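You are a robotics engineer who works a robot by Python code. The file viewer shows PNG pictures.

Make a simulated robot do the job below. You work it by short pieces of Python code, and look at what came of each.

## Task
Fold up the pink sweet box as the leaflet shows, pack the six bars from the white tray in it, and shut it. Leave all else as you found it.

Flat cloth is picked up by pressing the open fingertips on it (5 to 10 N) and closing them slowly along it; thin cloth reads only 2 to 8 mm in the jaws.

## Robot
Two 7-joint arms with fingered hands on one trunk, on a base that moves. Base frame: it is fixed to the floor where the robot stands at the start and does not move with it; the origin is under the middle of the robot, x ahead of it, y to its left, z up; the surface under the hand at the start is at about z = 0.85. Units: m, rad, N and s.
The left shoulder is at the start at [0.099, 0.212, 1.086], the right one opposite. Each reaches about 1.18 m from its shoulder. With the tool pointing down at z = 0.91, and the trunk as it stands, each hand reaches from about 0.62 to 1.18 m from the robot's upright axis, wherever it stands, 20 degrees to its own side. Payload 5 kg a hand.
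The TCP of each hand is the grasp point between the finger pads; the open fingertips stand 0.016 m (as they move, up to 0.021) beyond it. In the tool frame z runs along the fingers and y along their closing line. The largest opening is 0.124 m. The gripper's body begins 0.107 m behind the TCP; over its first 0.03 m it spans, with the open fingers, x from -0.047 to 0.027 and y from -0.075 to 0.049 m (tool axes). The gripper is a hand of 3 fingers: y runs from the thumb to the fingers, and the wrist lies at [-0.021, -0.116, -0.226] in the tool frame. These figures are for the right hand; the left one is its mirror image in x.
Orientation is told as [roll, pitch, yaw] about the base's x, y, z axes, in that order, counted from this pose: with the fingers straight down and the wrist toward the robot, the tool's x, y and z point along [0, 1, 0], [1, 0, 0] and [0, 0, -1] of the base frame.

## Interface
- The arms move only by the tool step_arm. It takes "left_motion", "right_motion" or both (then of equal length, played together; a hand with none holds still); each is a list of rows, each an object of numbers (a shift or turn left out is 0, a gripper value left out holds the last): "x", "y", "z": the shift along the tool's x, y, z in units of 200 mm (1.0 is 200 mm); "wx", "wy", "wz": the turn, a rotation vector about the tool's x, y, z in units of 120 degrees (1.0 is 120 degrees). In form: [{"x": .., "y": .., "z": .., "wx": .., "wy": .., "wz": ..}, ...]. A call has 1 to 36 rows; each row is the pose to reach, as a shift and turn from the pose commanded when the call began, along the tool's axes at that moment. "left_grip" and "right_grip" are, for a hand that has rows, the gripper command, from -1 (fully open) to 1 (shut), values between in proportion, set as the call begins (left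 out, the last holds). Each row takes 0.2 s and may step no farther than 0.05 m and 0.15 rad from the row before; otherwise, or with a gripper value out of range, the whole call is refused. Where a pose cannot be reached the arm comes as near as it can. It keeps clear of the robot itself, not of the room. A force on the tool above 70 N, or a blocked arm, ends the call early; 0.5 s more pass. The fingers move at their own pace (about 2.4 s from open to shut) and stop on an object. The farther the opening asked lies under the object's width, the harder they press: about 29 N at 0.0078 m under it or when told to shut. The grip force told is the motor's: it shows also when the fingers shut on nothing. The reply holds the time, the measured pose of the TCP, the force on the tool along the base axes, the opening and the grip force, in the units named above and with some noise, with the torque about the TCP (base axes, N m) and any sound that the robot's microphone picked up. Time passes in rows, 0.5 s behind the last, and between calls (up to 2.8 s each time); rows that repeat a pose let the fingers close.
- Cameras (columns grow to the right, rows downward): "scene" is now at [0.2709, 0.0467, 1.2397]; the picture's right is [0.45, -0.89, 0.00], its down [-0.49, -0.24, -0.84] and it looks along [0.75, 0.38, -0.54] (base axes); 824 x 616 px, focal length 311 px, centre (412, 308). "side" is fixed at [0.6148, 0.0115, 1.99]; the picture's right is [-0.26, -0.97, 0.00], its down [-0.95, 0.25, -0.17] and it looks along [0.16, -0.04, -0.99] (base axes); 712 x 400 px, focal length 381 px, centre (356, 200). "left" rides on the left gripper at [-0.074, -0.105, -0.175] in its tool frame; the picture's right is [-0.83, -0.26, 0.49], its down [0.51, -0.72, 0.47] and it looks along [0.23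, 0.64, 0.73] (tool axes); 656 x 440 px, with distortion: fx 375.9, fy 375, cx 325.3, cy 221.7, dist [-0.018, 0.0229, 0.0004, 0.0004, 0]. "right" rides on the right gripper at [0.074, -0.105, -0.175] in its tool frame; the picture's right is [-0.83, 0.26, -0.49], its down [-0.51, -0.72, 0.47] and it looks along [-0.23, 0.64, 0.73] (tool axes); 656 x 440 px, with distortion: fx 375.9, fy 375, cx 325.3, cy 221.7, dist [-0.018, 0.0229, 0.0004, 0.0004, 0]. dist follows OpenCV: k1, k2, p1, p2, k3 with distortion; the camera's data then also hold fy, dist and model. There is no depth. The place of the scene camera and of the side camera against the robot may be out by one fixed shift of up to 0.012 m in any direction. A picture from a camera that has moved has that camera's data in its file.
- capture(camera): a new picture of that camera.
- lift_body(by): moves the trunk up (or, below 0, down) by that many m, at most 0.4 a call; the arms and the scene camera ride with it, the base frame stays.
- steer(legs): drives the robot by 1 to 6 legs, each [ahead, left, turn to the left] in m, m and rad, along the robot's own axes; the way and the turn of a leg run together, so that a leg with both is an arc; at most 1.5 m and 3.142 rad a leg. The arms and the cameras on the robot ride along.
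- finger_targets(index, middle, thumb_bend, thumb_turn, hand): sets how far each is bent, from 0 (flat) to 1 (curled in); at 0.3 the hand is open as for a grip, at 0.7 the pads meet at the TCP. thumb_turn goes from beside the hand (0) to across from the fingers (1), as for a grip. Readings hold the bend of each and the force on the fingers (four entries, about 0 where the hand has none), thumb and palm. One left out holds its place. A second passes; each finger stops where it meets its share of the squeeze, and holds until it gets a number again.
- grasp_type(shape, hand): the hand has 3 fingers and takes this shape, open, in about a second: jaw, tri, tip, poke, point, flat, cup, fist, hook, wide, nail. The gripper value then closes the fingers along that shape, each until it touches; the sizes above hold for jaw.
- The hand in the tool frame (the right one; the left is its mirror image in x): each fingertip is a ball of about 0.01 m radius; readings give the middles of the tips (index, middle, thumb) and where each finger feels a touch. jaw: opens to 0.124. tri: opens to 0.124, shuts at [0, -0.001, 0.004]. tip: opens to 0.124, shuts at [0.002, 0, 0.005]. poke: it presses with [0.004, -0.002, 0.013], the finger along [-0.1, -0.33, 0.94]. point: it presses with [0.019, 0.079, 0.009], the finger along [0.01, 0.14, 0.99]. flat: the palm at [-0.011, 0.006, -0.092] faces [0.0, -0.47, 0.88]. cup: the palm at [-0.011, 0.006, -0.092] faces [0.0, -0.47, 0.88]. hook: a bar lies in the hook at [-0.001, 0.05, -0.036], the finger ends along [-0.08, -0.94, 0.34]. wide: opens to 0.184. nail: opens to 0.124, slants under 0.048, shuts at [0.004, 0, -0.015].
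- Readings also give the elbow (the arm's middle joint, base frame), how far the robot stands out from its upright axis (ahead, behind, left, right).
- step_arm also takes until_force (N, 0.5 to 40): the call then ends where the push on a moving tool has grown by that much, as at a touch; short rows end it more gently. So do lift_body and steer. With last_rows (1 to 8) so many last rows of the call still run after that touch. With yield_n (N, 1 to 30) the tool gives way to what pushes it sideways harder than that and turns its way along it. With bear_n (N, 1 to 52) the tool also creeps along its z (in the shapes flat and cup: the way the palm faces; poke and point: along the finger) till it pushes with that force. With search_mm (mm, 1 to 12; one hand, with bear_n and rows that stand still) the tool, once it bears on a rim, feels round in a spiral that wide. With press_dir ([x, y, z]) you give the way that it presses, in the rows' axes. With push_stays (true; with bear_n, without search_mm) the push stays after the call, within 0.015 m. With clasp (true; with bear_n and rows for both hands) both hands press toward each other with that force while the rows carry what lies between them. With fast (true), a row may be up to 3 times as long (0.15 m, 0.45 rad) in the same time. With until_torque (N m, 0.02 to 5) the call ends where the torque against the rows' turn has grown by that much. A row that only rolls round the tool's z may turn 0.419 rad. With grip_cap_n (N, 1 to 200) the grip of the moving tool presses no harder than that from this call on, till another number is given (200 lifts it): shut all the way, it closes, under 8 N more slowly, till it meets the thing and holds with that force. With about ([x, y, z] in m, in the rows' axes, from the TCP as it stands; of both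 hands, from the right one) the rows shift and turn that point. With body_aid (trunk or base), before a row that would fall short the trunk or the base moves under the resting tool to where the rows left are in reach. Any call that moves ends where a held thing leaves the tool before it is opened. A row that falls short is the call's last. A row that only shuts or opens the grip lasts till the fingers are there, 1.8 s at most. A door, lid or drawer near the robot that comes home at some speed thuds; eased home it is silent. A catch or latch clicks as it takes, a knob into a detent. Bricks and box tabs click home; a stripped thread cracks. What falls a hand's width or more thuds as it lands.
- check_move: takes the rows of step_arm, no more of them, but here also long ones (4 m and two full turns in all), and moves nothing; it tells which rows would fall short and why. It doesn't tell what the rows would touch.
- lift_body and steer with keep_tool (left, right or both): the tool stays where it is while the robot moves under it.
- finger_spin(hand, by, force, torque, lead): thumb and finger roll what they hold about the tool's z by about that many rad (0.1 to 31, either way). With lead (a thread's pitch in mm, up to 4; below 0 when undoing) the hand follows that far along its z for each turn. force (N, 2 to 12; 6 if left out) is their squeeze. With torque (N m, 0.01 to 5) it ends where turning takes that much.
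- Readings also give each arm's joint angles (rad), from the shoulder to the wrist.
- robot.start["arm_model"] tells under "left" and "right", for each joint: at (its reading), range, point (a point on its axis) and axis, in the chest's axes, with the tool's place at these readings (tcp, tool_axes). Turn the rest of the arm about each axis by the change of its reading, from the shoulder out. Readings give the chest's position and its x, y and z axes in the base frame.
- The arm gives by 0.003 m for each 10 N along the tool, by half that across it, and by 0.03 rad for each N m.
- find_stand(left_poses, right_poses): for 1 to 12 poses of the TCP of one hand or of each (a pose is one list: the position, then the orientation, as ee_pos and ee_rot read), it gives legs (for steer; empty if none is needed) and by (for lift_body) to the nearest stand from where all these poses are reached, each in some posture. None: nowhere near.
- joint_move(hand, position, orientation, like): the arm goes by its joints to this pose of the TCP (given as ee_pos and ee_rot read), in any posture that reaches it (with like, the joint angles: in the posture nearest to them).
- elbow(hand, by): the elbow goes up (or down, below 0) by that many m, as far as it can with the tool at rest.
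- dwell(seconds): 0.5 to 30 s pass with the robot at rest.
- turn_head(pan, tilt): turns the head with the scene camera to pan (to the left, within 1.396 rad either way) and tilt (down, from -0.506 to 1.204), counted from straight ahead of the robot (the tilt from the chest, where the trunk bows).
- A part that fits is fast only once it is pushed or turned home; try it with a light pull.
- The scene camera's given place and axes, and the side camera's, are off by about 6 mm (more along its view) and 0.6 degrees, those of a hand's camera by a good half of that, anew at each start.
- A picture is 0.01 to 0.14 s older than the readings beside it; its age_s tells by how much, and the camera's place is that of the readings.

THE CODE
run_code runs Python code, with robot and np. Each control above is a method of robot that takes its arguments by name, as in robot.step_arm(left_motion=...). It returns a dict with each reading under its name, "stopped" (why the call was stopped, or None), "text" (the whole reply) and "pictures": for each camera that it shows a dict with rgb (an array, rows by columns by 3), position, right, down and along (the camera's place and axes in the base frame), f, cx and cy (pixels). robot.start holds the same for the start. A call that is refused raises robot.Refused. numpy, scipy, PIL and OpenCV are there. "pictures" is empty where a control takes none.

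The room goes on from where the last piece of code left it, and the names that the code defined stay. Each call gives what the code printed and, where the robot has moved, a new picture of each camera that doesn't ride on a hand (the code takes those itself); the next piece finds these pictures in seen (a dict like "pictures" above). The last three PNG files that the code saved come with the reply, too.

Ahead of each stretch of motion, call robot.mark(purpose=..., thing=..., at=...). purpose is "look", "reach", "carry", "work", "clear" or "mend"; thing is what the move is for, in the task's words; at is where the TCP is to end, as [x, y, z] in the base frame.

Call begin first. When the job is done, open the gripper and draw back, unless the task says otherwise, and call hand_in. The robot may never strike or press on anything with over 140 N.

Request:
begin()

```text
The code runs in /workdir/runs/start0.
clock: 0.0
left_ee_pos: [0.5835, 0.4749, 1.0676]
left_ee_rot: [-0.001, -0.001, 0.0]
left_force: [-0.1, -0.3, 0.2]
left_wrist_torque: [0.01, 0.02, -0.02]
left_opening: 0.1236
left_gripper_force: 0.1
left_shape: jaw
left_bend: [0.3, 0.3, 0.3, 0.97]
left_finger forces: [0.1, 0.1, 0.0, 0.1, 0.1, 0.0]
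left_fingertips: [[-0.0088, 0.0712, 0.004], [0.0163, 0.071, 0.0046], [-0.0001, -0.0721, 0.0017]]
left_joint angles: [0.85, 1.494, 0.339, 2.131, 1.464, -1.532, 0.534]
left_elbow: [0.1378, 0.6871, 1.0707]
right_ee_pos: [0.8318, -0.1026, 1.0582]
right_ee_rot: [0.0, 0.0, 0.0]
right_force: [0.6, 0.3, 0.7]
right_wrist_torque: [0.05, 0.03, -0.02]
right_opening: 0.1234
right_gripper_force: 0.1
right_shape: jaw
right_bend: [0.3, 0.3, 0.3, 0.97]
right_finger forces: [0.0, 0.1, 0.0, 0.0, 0.0, 0.0]
right_fingertips: [[0.0091, 0.0708, 0.004], [-0.0161, 0.0727, 0.005], [0.0008, -0.0721, 0.002]]
right_joint angles: [2.155, 0.613, -1.077, 1.726, -2.11, 1.693, -2.203]
right_elbow: [0.5102, -0.4619, 1.0863]
trunk travel left (down, up): [-0.275, 0.288]
robot x, y, heading: [0.0014, 0.0015, 0.001]
stands out: [0.926, 0.297, 0.772, 0.554]
chest position: [0.0825, 0.0003, 1.0979]
chest axes: [[0.8074, 0.0, -0.59], [0.0, 1.0, 0.0], [0.59, 0.0, 0.8074]]
head pan, tilt: [0.466, 0.574]
at 0 s; pictures: scene, side
```

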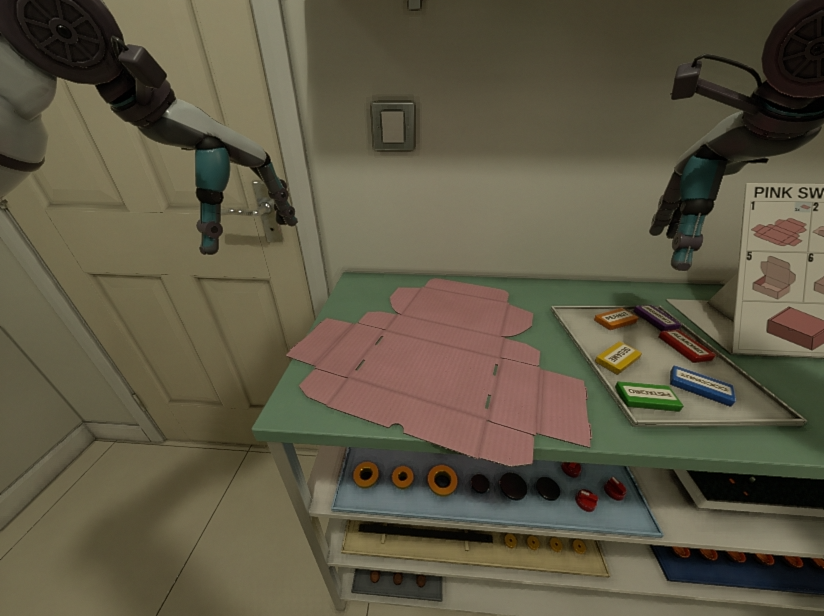

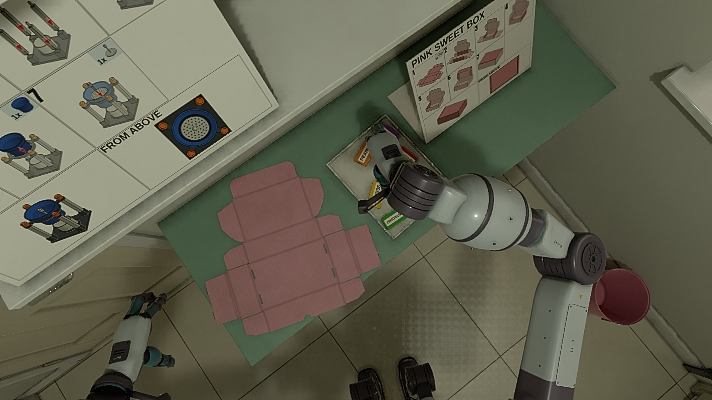

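```python
from PIL import Image
import cv2, os
print(os.getcwd())
print(robot.start.keys())
print(robot.start['text'])
P={}
for c in ['scene','side','left','right']:
    r=robot.capture(camera=c)
    p=r['pictures'][c]; P[c]=p
    print(c,{k:v for k,v in p.items() if k!='rgb'})
    Image.fromarray(p['rgb']).save(f'{c}0.png')
print(robot.start['arm_model'])
```

```text
/workdir/runs/start0
dict_keys(['stopped', 'text', 'clock', 'left_ee_pos', 'left_ee_rot', 'left_force', 'left_wrist_torque', 'left_opening', 'left_gripper_force', 'left_shape', 'left_bend', 'left_finger forces', 'left_fingertips', 'left_joint angles', 'left_elbow', 'right_ee_pos', 'right_ee_rot', 'right_force', 'right_wrist_torque', 'right_opening', 'right_gripper_force', 'right_shape', 'right_bend', 'right_finger forces', 'right_fingertips', 'right_joint angles', 'right_elbow', 'trunk travel left (down, up)', 'robot x, y, heading', 'stands out', 'chest position', 'chest axes', 'head pan, tilt', 'pictures', 'arm_model'])
clock: 0.0
left_ee_pos: [0.5835, 0.4749, 1.0676]
left_ee_rot: [-0.001, -0.001, 0.0]
left_force: [-0.1, -0.3, 0.2]
left_wrist_torque: [0.01, 0.02, -0.02]
left_opening: 0.1236
left_gripper_force: 0.1
left_shape: jaw
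left_bend: [0.3, 0.3, 0.3, 0.97]
left_finger forces: [0.1, 0.1, 0.0, 0.1, 0.1, 0.0]
left_fingertips: [[-0.0088, 0.0712, 0.004], [0.0163, 0.071, 0.0046], [-0.0001, -0.0721, 0.0017]]
left_joint angles: [0.85, 1.494, 0.339, 2.131, 1.464, -1.532, 0.534]
left_elbow: [0.1378, 0.6871, 1.0707]
right_ee_pos: [0.8318, -0.1026, 1.0582]
right_ee_rot: [0.0, 0.0, 0.0]
right_force: [0.6, 0.3, 0.7]
right_wrist_torque: [0.05, 0.03, -0.02]
right_opening: 0.1234
right_gripper_force: 0.1
right_shape: jaw
right_bend: [0.3, 0.3, 0.3, 0.97]
right_finger forces: [0.0, 0.1, 0.0, 0.0, 0.0, 0.0]
right_fingertips: [[0.0091, 0.0708, 0.004], [-0.0161, 0.0727, 0.005], [0.0008, -0.0721, 0.002]]
right_joint angles: [2.155, 0.613, -1.077, 1.726, -2.11, 1.693, -2.203]
right_elbow: [0.5102, -0.4619, 1.0863]
trunk travel left (down, up): [-0.275, 0.288]
robot x, y, heading: [0.0014, 0.0015, 0.001]
stands out: [0.926, 0.297, 0.772, 0.554]
chest position: [0.0825, 0.0003, 1.0979]
chest axes: [[0.8074, 0.0, -0.59], [0.0, 1.0, 0.0], [0.59, 0.0, 0.8074]]
head pan, tilt: [0.466, 0.574]
scene {'position': array([0.2709, 0.0467, 1.2397]), 'right': array([ 0.4487, -0.8937,  0.    ]), 'down': array([-0.4856, -0.2438, -0.8395]), 'along': array([ 0.7502,  0.3767, -0.5434]), 'f': 310.7, 'cx': 412.0, 'cy': 308.0, 'age_s': 0.039}
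side {'position': array([0.6148, 0.0115, 1.99  ]), 'right': array([-0.2551, -0.9669,  0.    ]), 'down': array([-0.9536,  0.2516, -0.1655]), 'along': array([ 0.16  , -0.0422, -0.9862]), 'f': 381.4, 'cx': 356.0, 'cy': 200.0, 'age_s': 0.026}
left {'position': array([0.4787, 0.402 , 1.2424]), 'right': array([-0.2625, -0.8298, -0.4924]), 'down': array([-0.7218,  0.5075, -0.4705]), 'along': array([ 0.6404,  0.2319, -0.7322]), 'f': 375.9, 'cx': 325.3, 'cy': 221.7, 'fy': 375.0, 'dist': array([-0.018 ,  0.0229,  0.0004,  0.0004,  0.    ]), 'model': 'radial', 'age_s': 0.048}
right {'position': array([ 0.7261, -0.0296,  1.2345]), 'right': array([ 0.2629, -0.8295,  0.4928]), 'down': array([-0.7211, -0.5083, -0.4707]), 'along': array([ 0.6409, -0.2316, -0.7318]), 'f': 375.9, 'cx': 325.3, 'cy': 221.7, 'fy': 375.0, 'dist': array([-0.018 ,  0.0229,  0.0004,  0.0004,  0.    ]), 'model': 'radial', 'age_s': 0.043}
{'left': {'at': [0.85015, 1.494, 0.33842, 2.13052, 1.46451, -1.53257, 0.5332], 'range': [[-1.15192, 2.96706], [-0.40143, 2.56563], [-2.56563, 2.56563], [0.03491, 2.51327], [-2.86234, 2.86234], [-2.00713, 2.00713], [-3.00197, 3.00197]], 'point': [[0.02, 0.1279, 0.0], [0.02, 0.2117, 0.0], [0.0283, 0.3548, -0.0073], [0.061, 0.6896, 0.0091], [0.1103, 0.6487, 0.14], [0.1962, 0.4962, 0.384], [0.2488, 0.4962, 0.3681]], 'axis': [[0.0, -1.0, 0.0], [0.6598, 0.0, 0.7514], [-0.0577, -0.9971, 0.0506], [0.9257, -0.0724, -0.3712], [-0.2861, 0.5078, -0.8126], [-0.1477, -0.8613, -0.4862], [-0.957, 0.0003, 0.2901]], 'slides': [False, False, False, False, False, False, False], 'tcp': [0.4227, 0.4748, 0.2702], 'tool_axes': [[0.0002, 1.0, -0.0003], [0.8076, 0.0, 0.5897], [0.5897, -0.0004, -0.8076]]}, 'right': {'at': [2.15513, 0.61279, -1.076, 1.72665, -2.10993, 1.69384, -2.2033], 'range': [[-1.15192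, 2.96706], [-0.40143, 2.56563], [-2.56563, 2.56563], [0.03491, 2.51327], [-2.86234, 2.86234], [-2.00713, 2.00713], [-3.00197, 3.00197]], 'point': [[0.02, -0.128, 0.0], [0.02, -0.2117, 0.0], [0.1179, -0.2943, 0.0648], [0.3522, -0.4611, 0.2401], [0.3847, -0.3643, 0.3443], [0.4004, -0.124, 0.5236], [0.4531, -0.124, 0.5076]], 'axis': [[0.0, -1.0, 0.0], [0.5516, 0.0, -0.8341], [0.6823, -0.5752, 0.4512], [-0.7133, -0.3884, 0.5834], [0.0525, 0.8005, 0.5971], [-0.2337, 0.5912, -0.772], [0.9571, 0.0, -0.2897]], 'slides': [False, False, False, False, False, False, False], 'tcp': [0.627, -0.1026, 0.4098], 'tool_axes': [[0.0, 1.0, 0.0001], [0.8074, 0.0, 0.5901], [0.5901, 0.0001, -0.8074]]}}
at 0 s; pictures: side0.png, left0.png, right0.png
```

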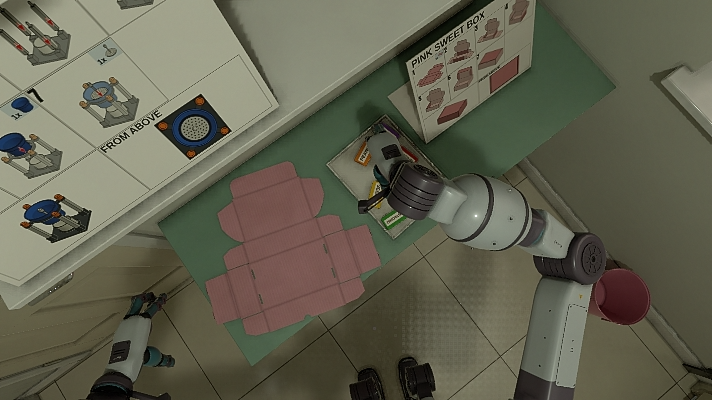

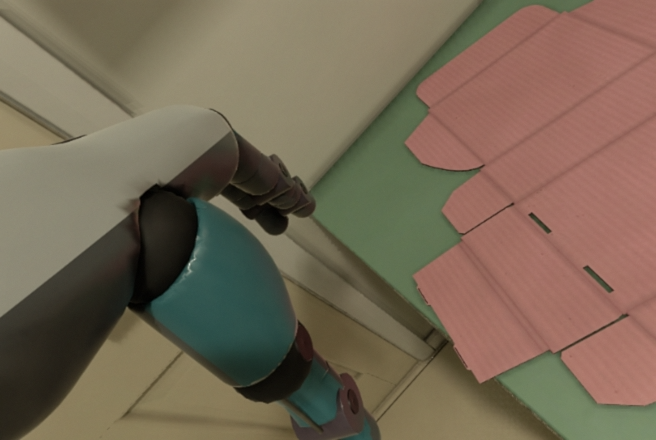

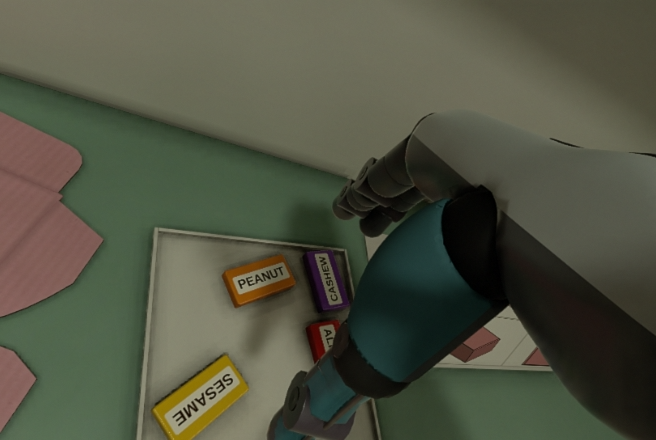

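```python
def crop(p,box,s,name):
    im=Image.fromarray(p['rgb'] if isinstance(p,dict) else p).crop(box)
    im=im.resize((int(im.width*s),int(im.height*s)),Image.BICUBIC); im.save(name)
robot.mark(purpose='look',thing='leaflet',at=[0.8318,-0.1026,1.0582])
r=robot.turn_head(pan=-0.35,tilt=0.4)
p=robot.capture(camera='scene')['pictures']['scene']; P['scene_leaf']=p
Image.fromarray(p['rgb']).save('a.png')
crop(P['side'],(390,0,550,150),6,'b.png')
crop(P['side'],(190,140,400,360),5,'c.png')
```

```text
at 2 s; pictures: scene, side, a.png, b.png, c.png
```

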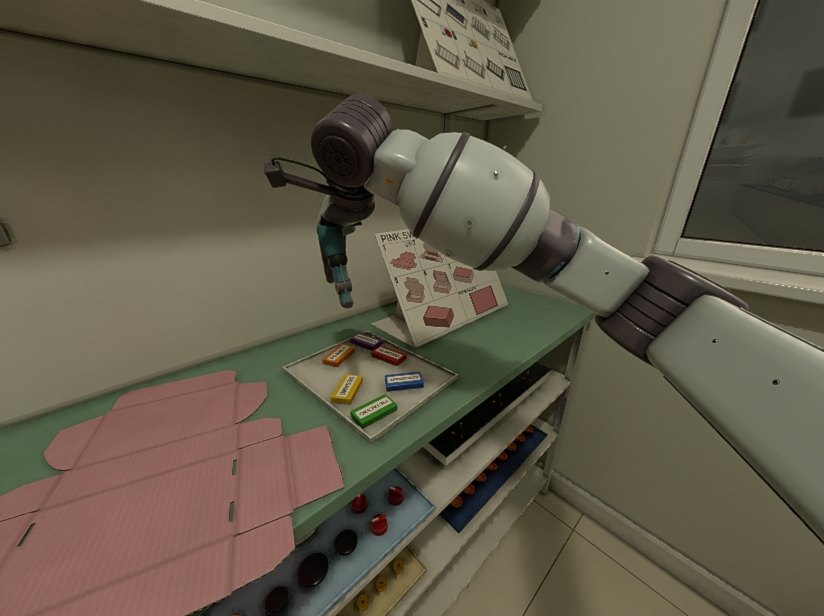

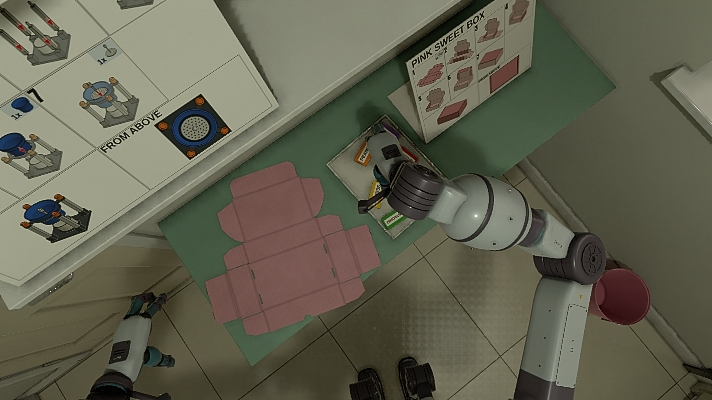

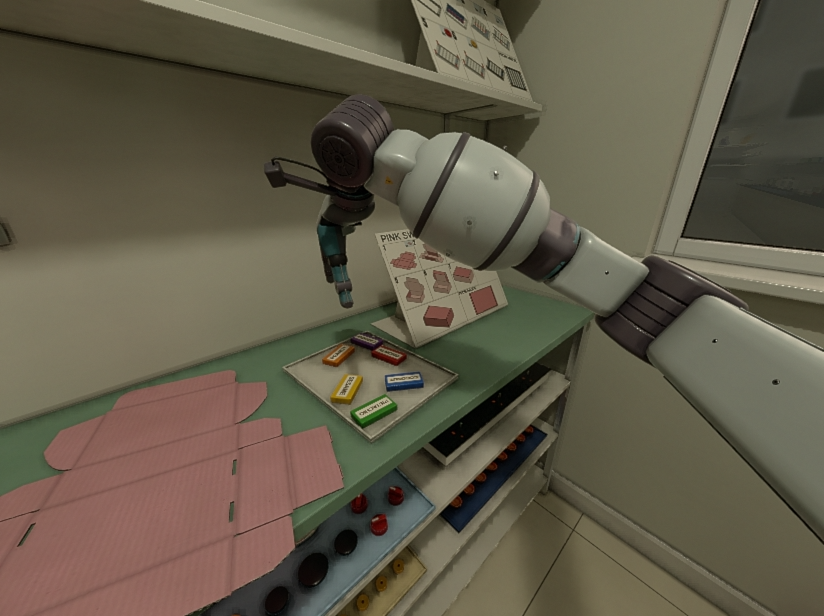

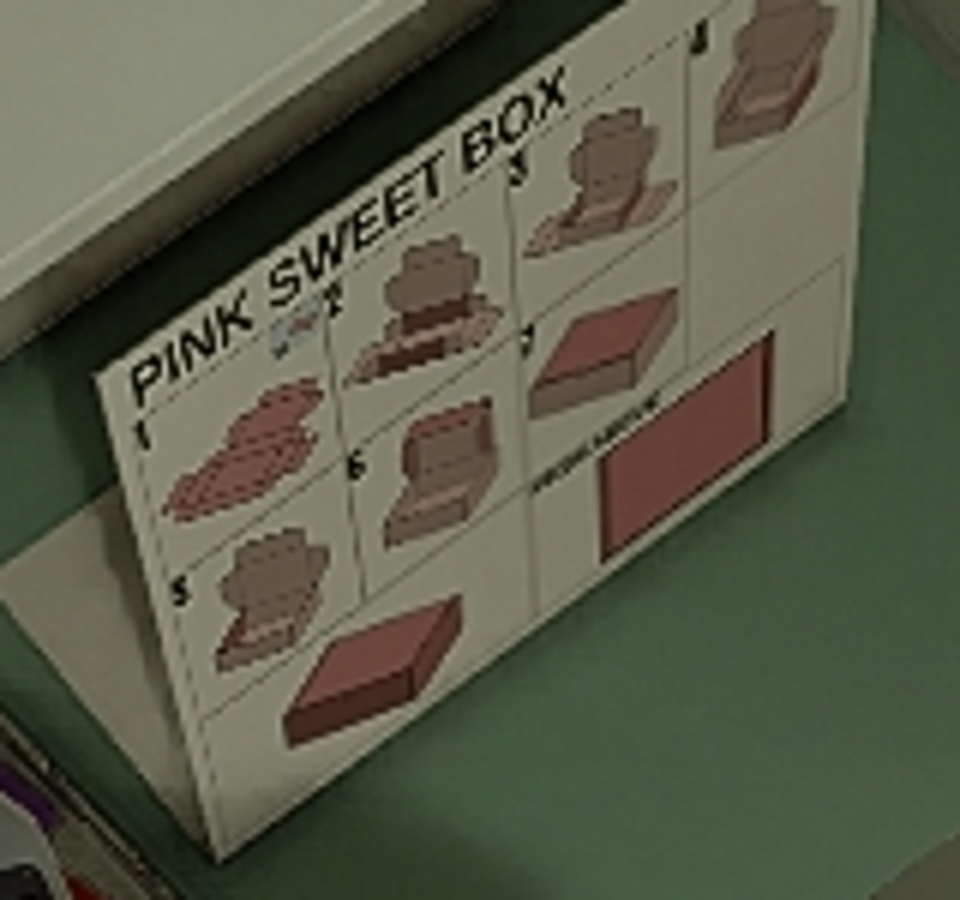

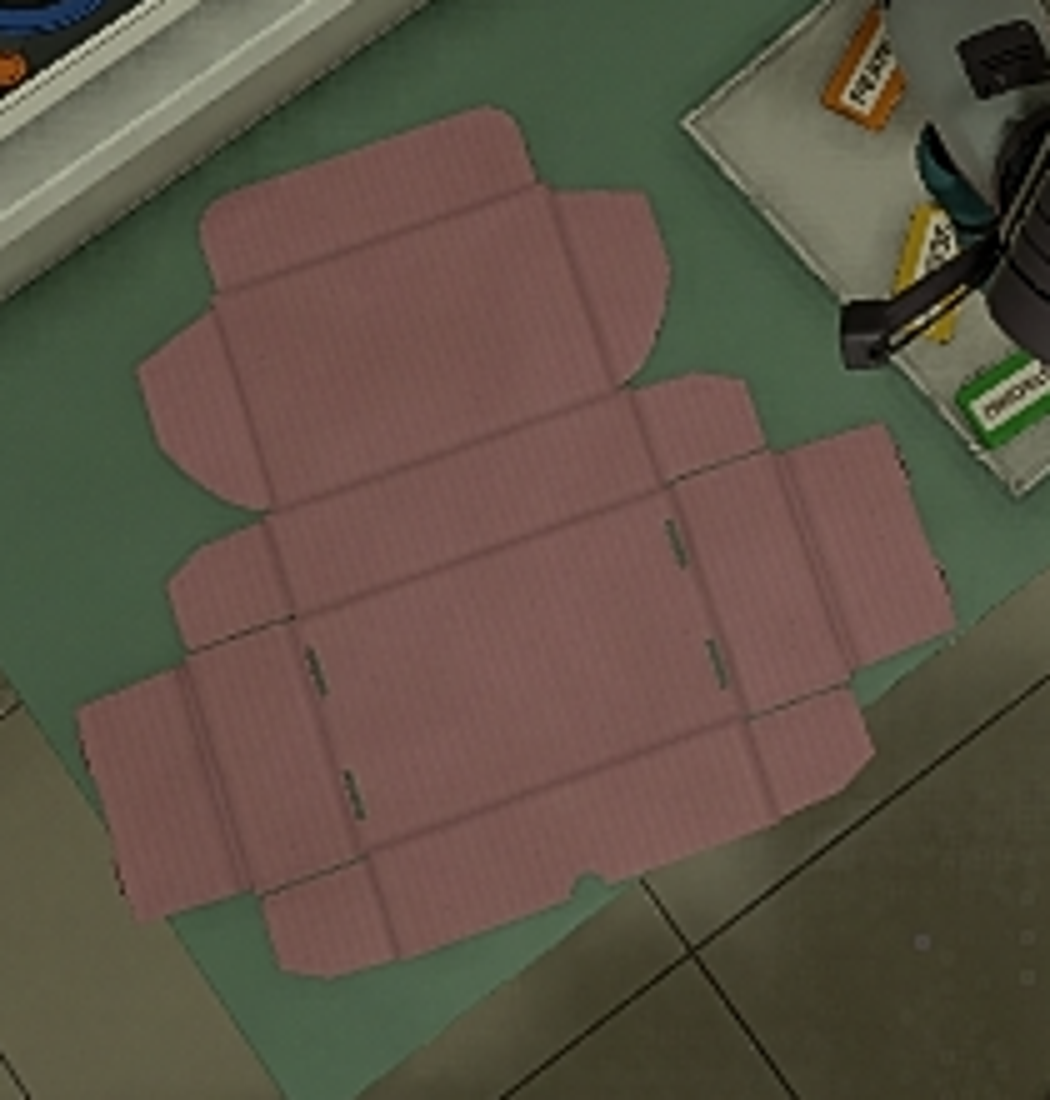

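```python
def avg(c,n=8):
    ps=[robot.capture(camera=c)['pictures'][c] for i in range(n)]
    p=dict(ps[-1]); p['rgb']=np.mean([q['rgb'].astype(float) for q in ps],0).round().astype(np.uint8); return p
S=avg('side',12); C=avg('scene',12)
def warp(p,src,W,H,name,gain=1.5):
    M=cv2.getPerspectiveTransform(np.float32(src),np.float32([[0,0],[W,0],[W,H],[0,H]]))
    im=cv2.warpPerspective(p['rgb'],M,(W,H),flags=cv2.INTER_LANCZOS4)
    Image.fromarray(np.clip(im*gain,0,255).astype(np.uint8)).save(name)
warp(S,[[405.5,62],[537,-20],[531,67],[426,143.5]],1200,1000,'a.png')
crop(C,(365,220,520,355),7,'b.png')
crop(P['scene'],(724,170,824,365),6,'c.png')
print(robot.capture(camera='side')['clock'])
```

```text
Traceback (most recent call last):
  File "code3", line 13, in <module>
    print(robot.capture(camera='side')['clock'])
          ~~~~~~~~~~~~~~~~~~~~~~~~~~~~^^^^^^^^^
KeyError: 'clock'
at 2 s; pictures: a.png, b.png, c.png
```

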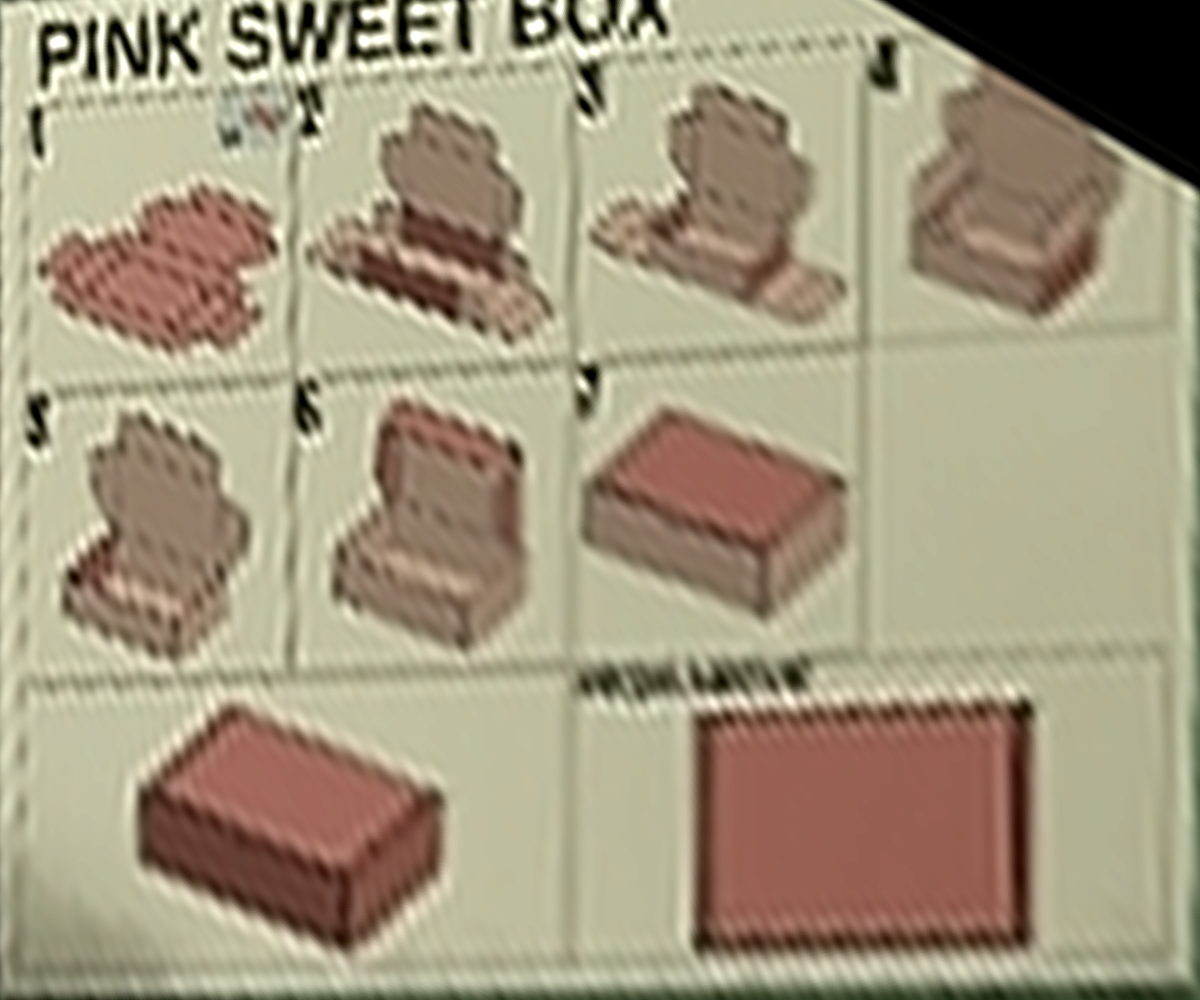

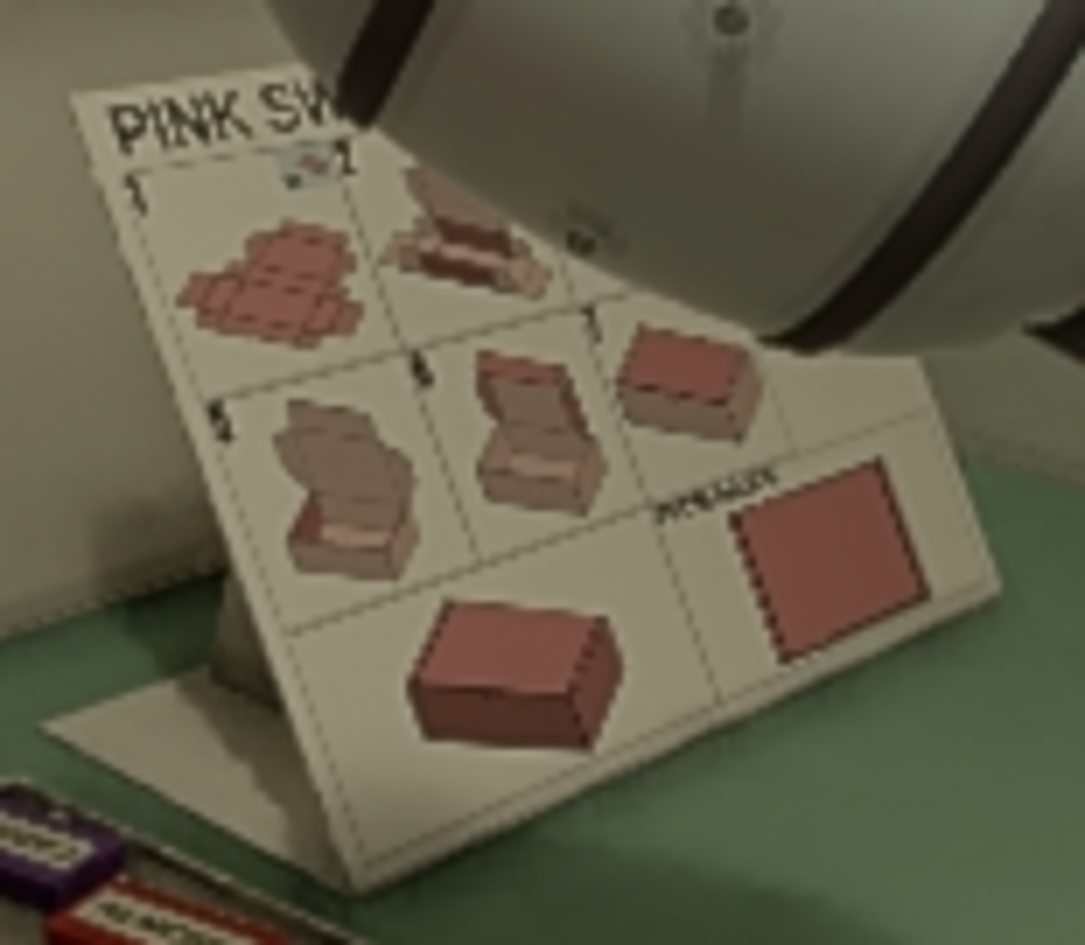

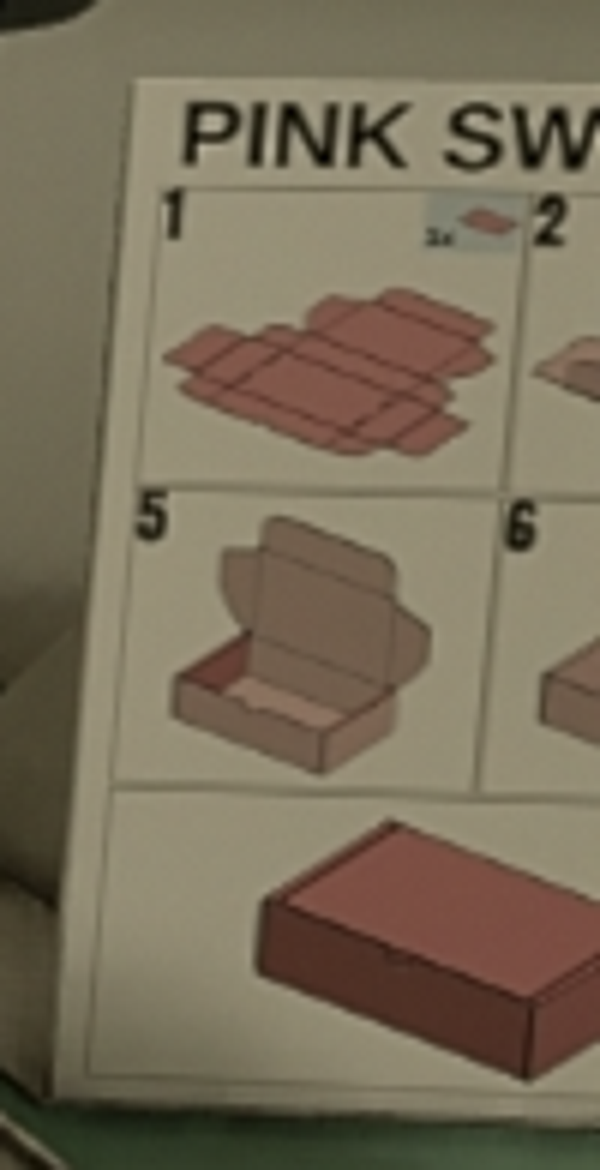

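```python
from scipy.spatial.transform import Rotation as Rot
def proj(p,X):
    X=np.asarray(X,float); d=X-p['position']
    R=np.array([p['right'],p['down'],p['along']]); c=d@R.T
    x=c[...,0]/c[...,2]; y=c[...,1]/c[...,2]
    if 'dist' in p:
        k1,k2,p1,p2,k3=p['dist']; r2=x*x+y*y; k=1+k1*r2+k2*r2*r2+k3*r2**3
        x,y=x*k+2*p1*x*y+p2*(r2+2*x*x), y*k+p1*(r2+2*y*y)+2*p2*x*y
    u=p['f']*x+p['cx']; v=p.get('fy',p['f'])*y+p['cy']
    u=np.where(c[...,2]>0,u,-1e4)
    return np.stack([u,v],-1)
def ray(p,u,v):
    if 'dist' in p:
        K=np.array([[p['f'],0,p['cx']],[0,p['fy'],p['cy']],[0,0,1]])
        x,y=cv2.undistortPoints(np.array([[[u,v]]],float),K,np.array(p['dist']))[0,0]
    else: x=(u-p['cx'])/p['f']; y=(v-p['cy'])/p['f']
    d=x*p['right']+y*p['down']+p['along']; return d/np.linalg.norm(d)
def unp(p,u,v,z=0.85):
    d=ray(p,u,v); return p['position']+d*(z-p['position'][2])/d[2]
def ortho(p,z,x0,x1,y0,y1,res=0.001,name=None,grid=0.05,gain=1.4):
    xs=np.arange(x1,x0,-res); ys=np.arange(y1,y0,-res)
    X,Y=np.meshgrid(xs,ys,indexing='ij'); uv=proj(p,np.stack([X,Y,np.full_like(X,z)],-1)).astype(np.float32)
    im=cv2.remap(p['rgb'],uv[...,0],uv[...,1],cv2.INTER_CUBIC); im=np.clip(im*gain,0,255).astype(np.uint8)
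    if grid:
        o=im.copy()
        for x in np.arange(np.ceil(x0/grid)*grid,x1,grid):
            r=int(round((x1-x)/res)); cv2.line(o,(0,r),(im.shape[1],r),(255,255,255),1); cv2.putText(im,f'{x:.2f}',(2,r-2),0,0.4,(255,255,0),1)
        for y in np.arange(np.ceil(y0/grid)*grid,y1,grid):
            c=int(round((y1-y)/res)); cv2.line(o,(c,0),(c,im.shape[0]),(255,255,255),1); cv2.putText(im,f'{y:.2f}',(c+2,10),0,0.4,(255,255,0),1)
        im=cv2.addWeighted(im,0.8,o,0.2,0)
    if name: Image.fromarray(im).save(name)
    return im
for p,n in [(S,'a'),(P['scene'],'b'),(P['left'],'c')]:
    ortho(p,0.85,0.35,1.1,-0.35,0.6,0.0008,n+'.png')
```

```text
at 2 s; pictures: a.png, b.png, c.png
```

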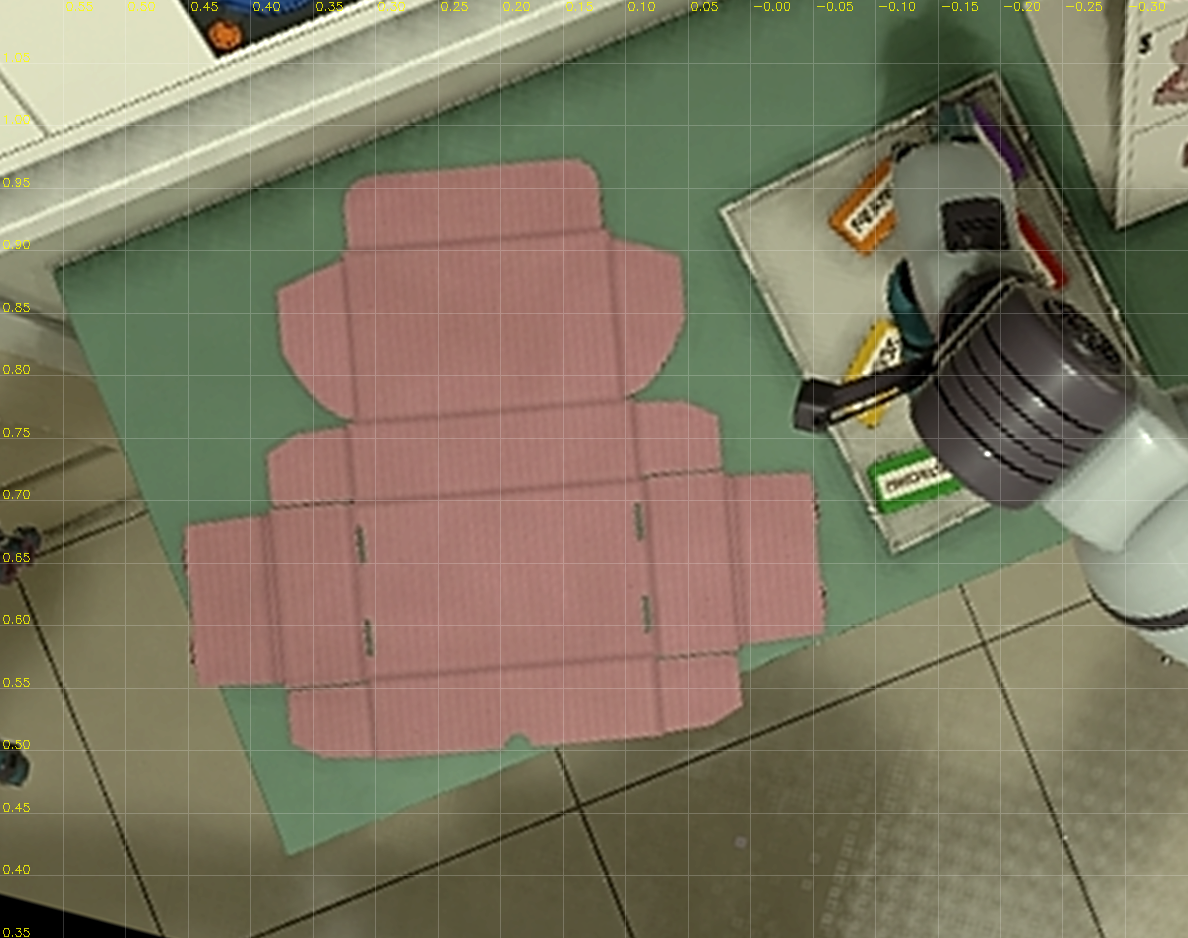

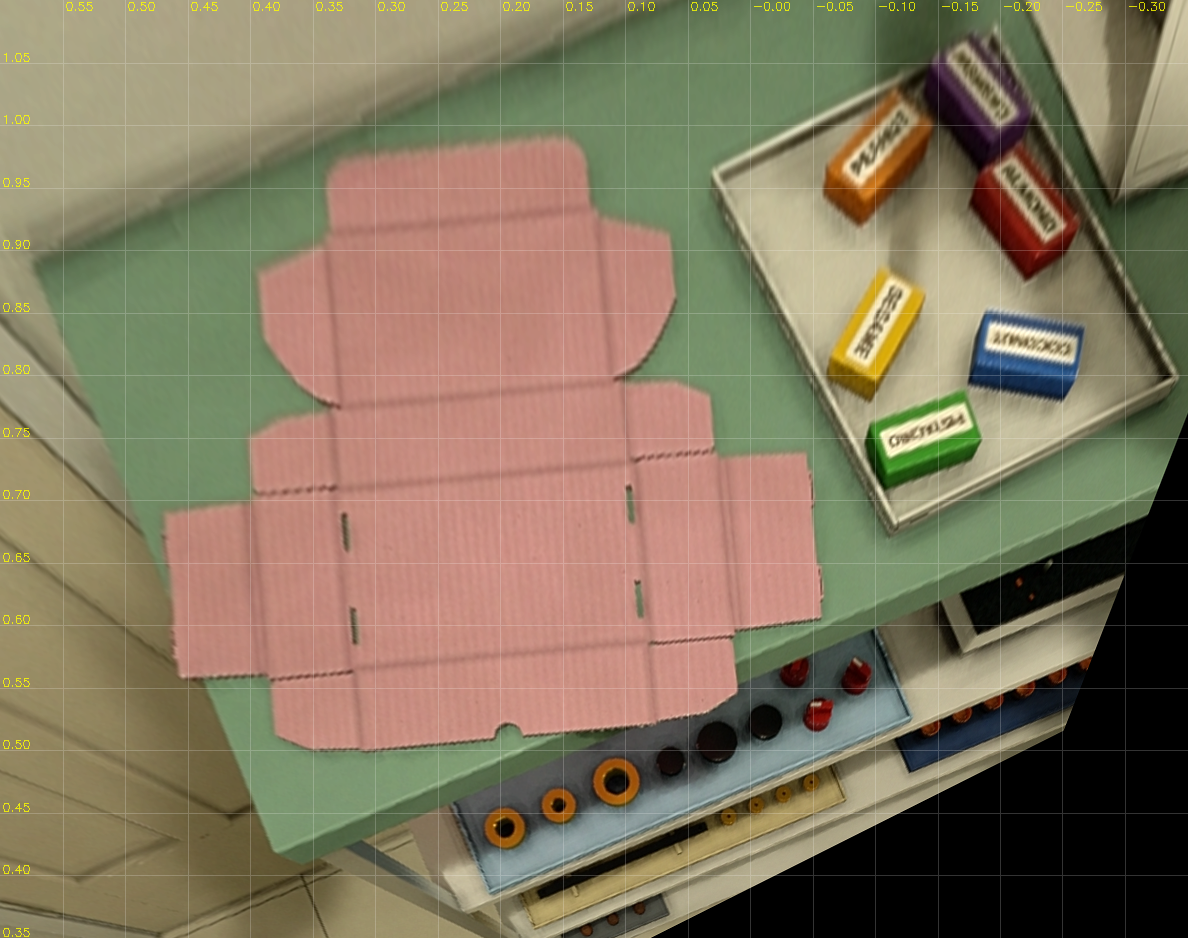

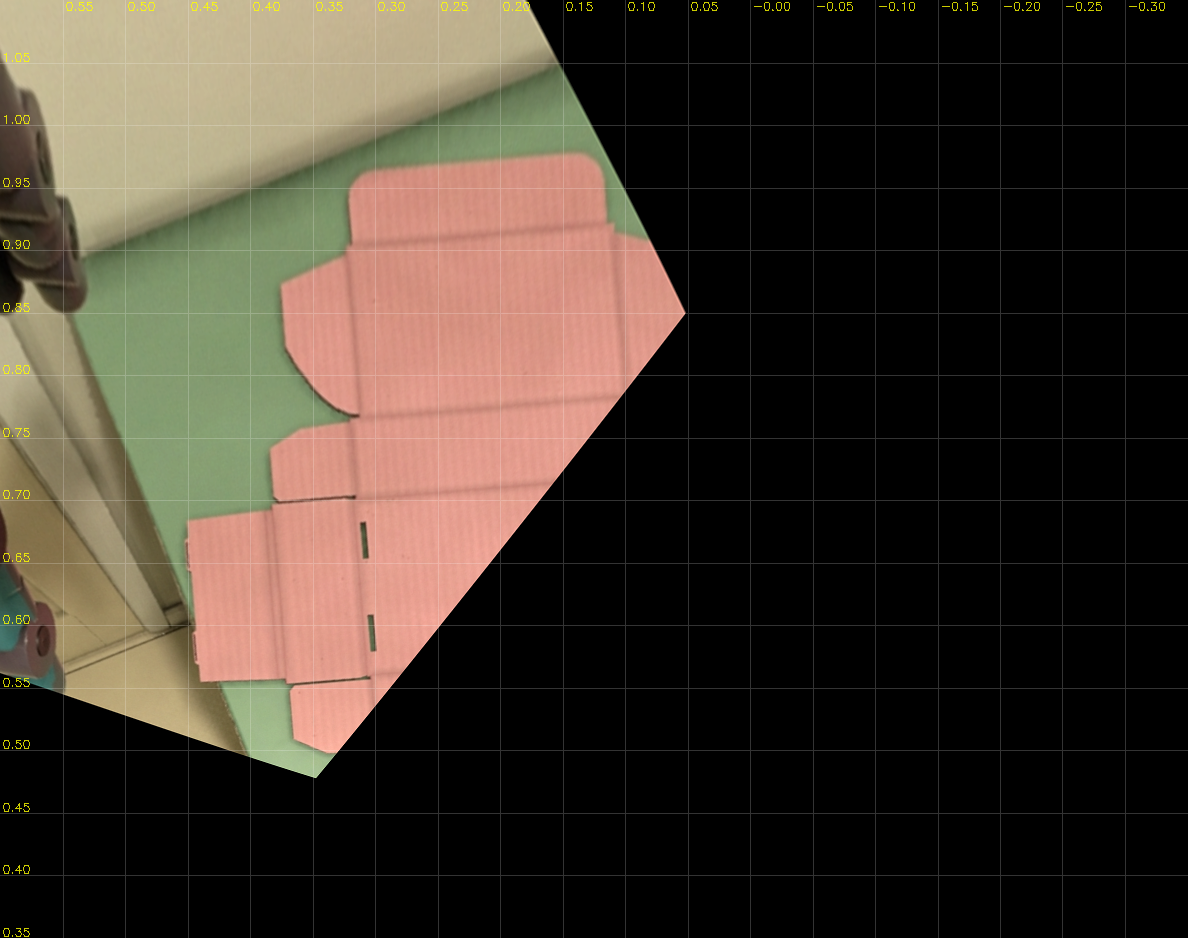

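```python
L=avg('left',12); Rr=avg('right',12)
def orthoB(p,org,ang,z,u0,u1,v0,v1,res=0.0005,name=None,grid=0.02,gain=1.4):
    eu=np.array([np.sin(ang),-np.cos(ang),0]); ev=np.array([np.cos(ang),np.sin(ang),0])
    us=np.arange(u0,u1,res); vs=np.arange(v1,v0,-res)
    V,U=np.meshgrid(vs,us,indexing='ij')
    X=np.array([org[0],org[1],z])+U[...,None]*eu+V[...,None]*ev
    uv=proj(p,X).astype(np.float32)
    im=cv2.remap(p['rgb'],uv[...,0],uv[...,1],cv2.INTER_CUBIC); im=np.clip(im*gain,0,255).astype(np.uint8)
    if grid:
        o=im.copy()
        for v in np.arange(np.ceil(v0/grid)*grid,v1,grid):
            r=int(round((v1-v)/res)); cv2.line(o,(0,r),(im.shape[1],r),(255,255,255),1); cv2.putText(im,f'{v*1000:.0f}',(2,r-2),0,0.4,(255,255,0),1)
        for u in np.arange(np.ceil(u0/grid)*grid,u1,grid):
            c=int(round((u-u0)/res)); cv2.line(o,(c,0),(c,im.shape[0]),(255,255,255),1); cv2.putText(im,f'{u*1000:.0f}',(c+2,10),0,0.4,(255,255,0),1)
        im=cv2.addWeighted(im,0.85,o,0.15,0)
    if name: Image.fromarray(im).save(name)
    return im
orthoB(S,[0.636,0.1956],np.radians(4.7),0.852,-0.28,0.28,-0.16,0.36,0.0005,'a.png')
orthoB(L,[0.639,0.1945],np.radians(4.7),0.852,-0.28,0.12,-0.16,0.36,0.0004,'b.png')
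crop(L,(396,150,656,420),4,'c.png')
```

```text
at 2 s; pictures: a.png, b.png, c.png
```

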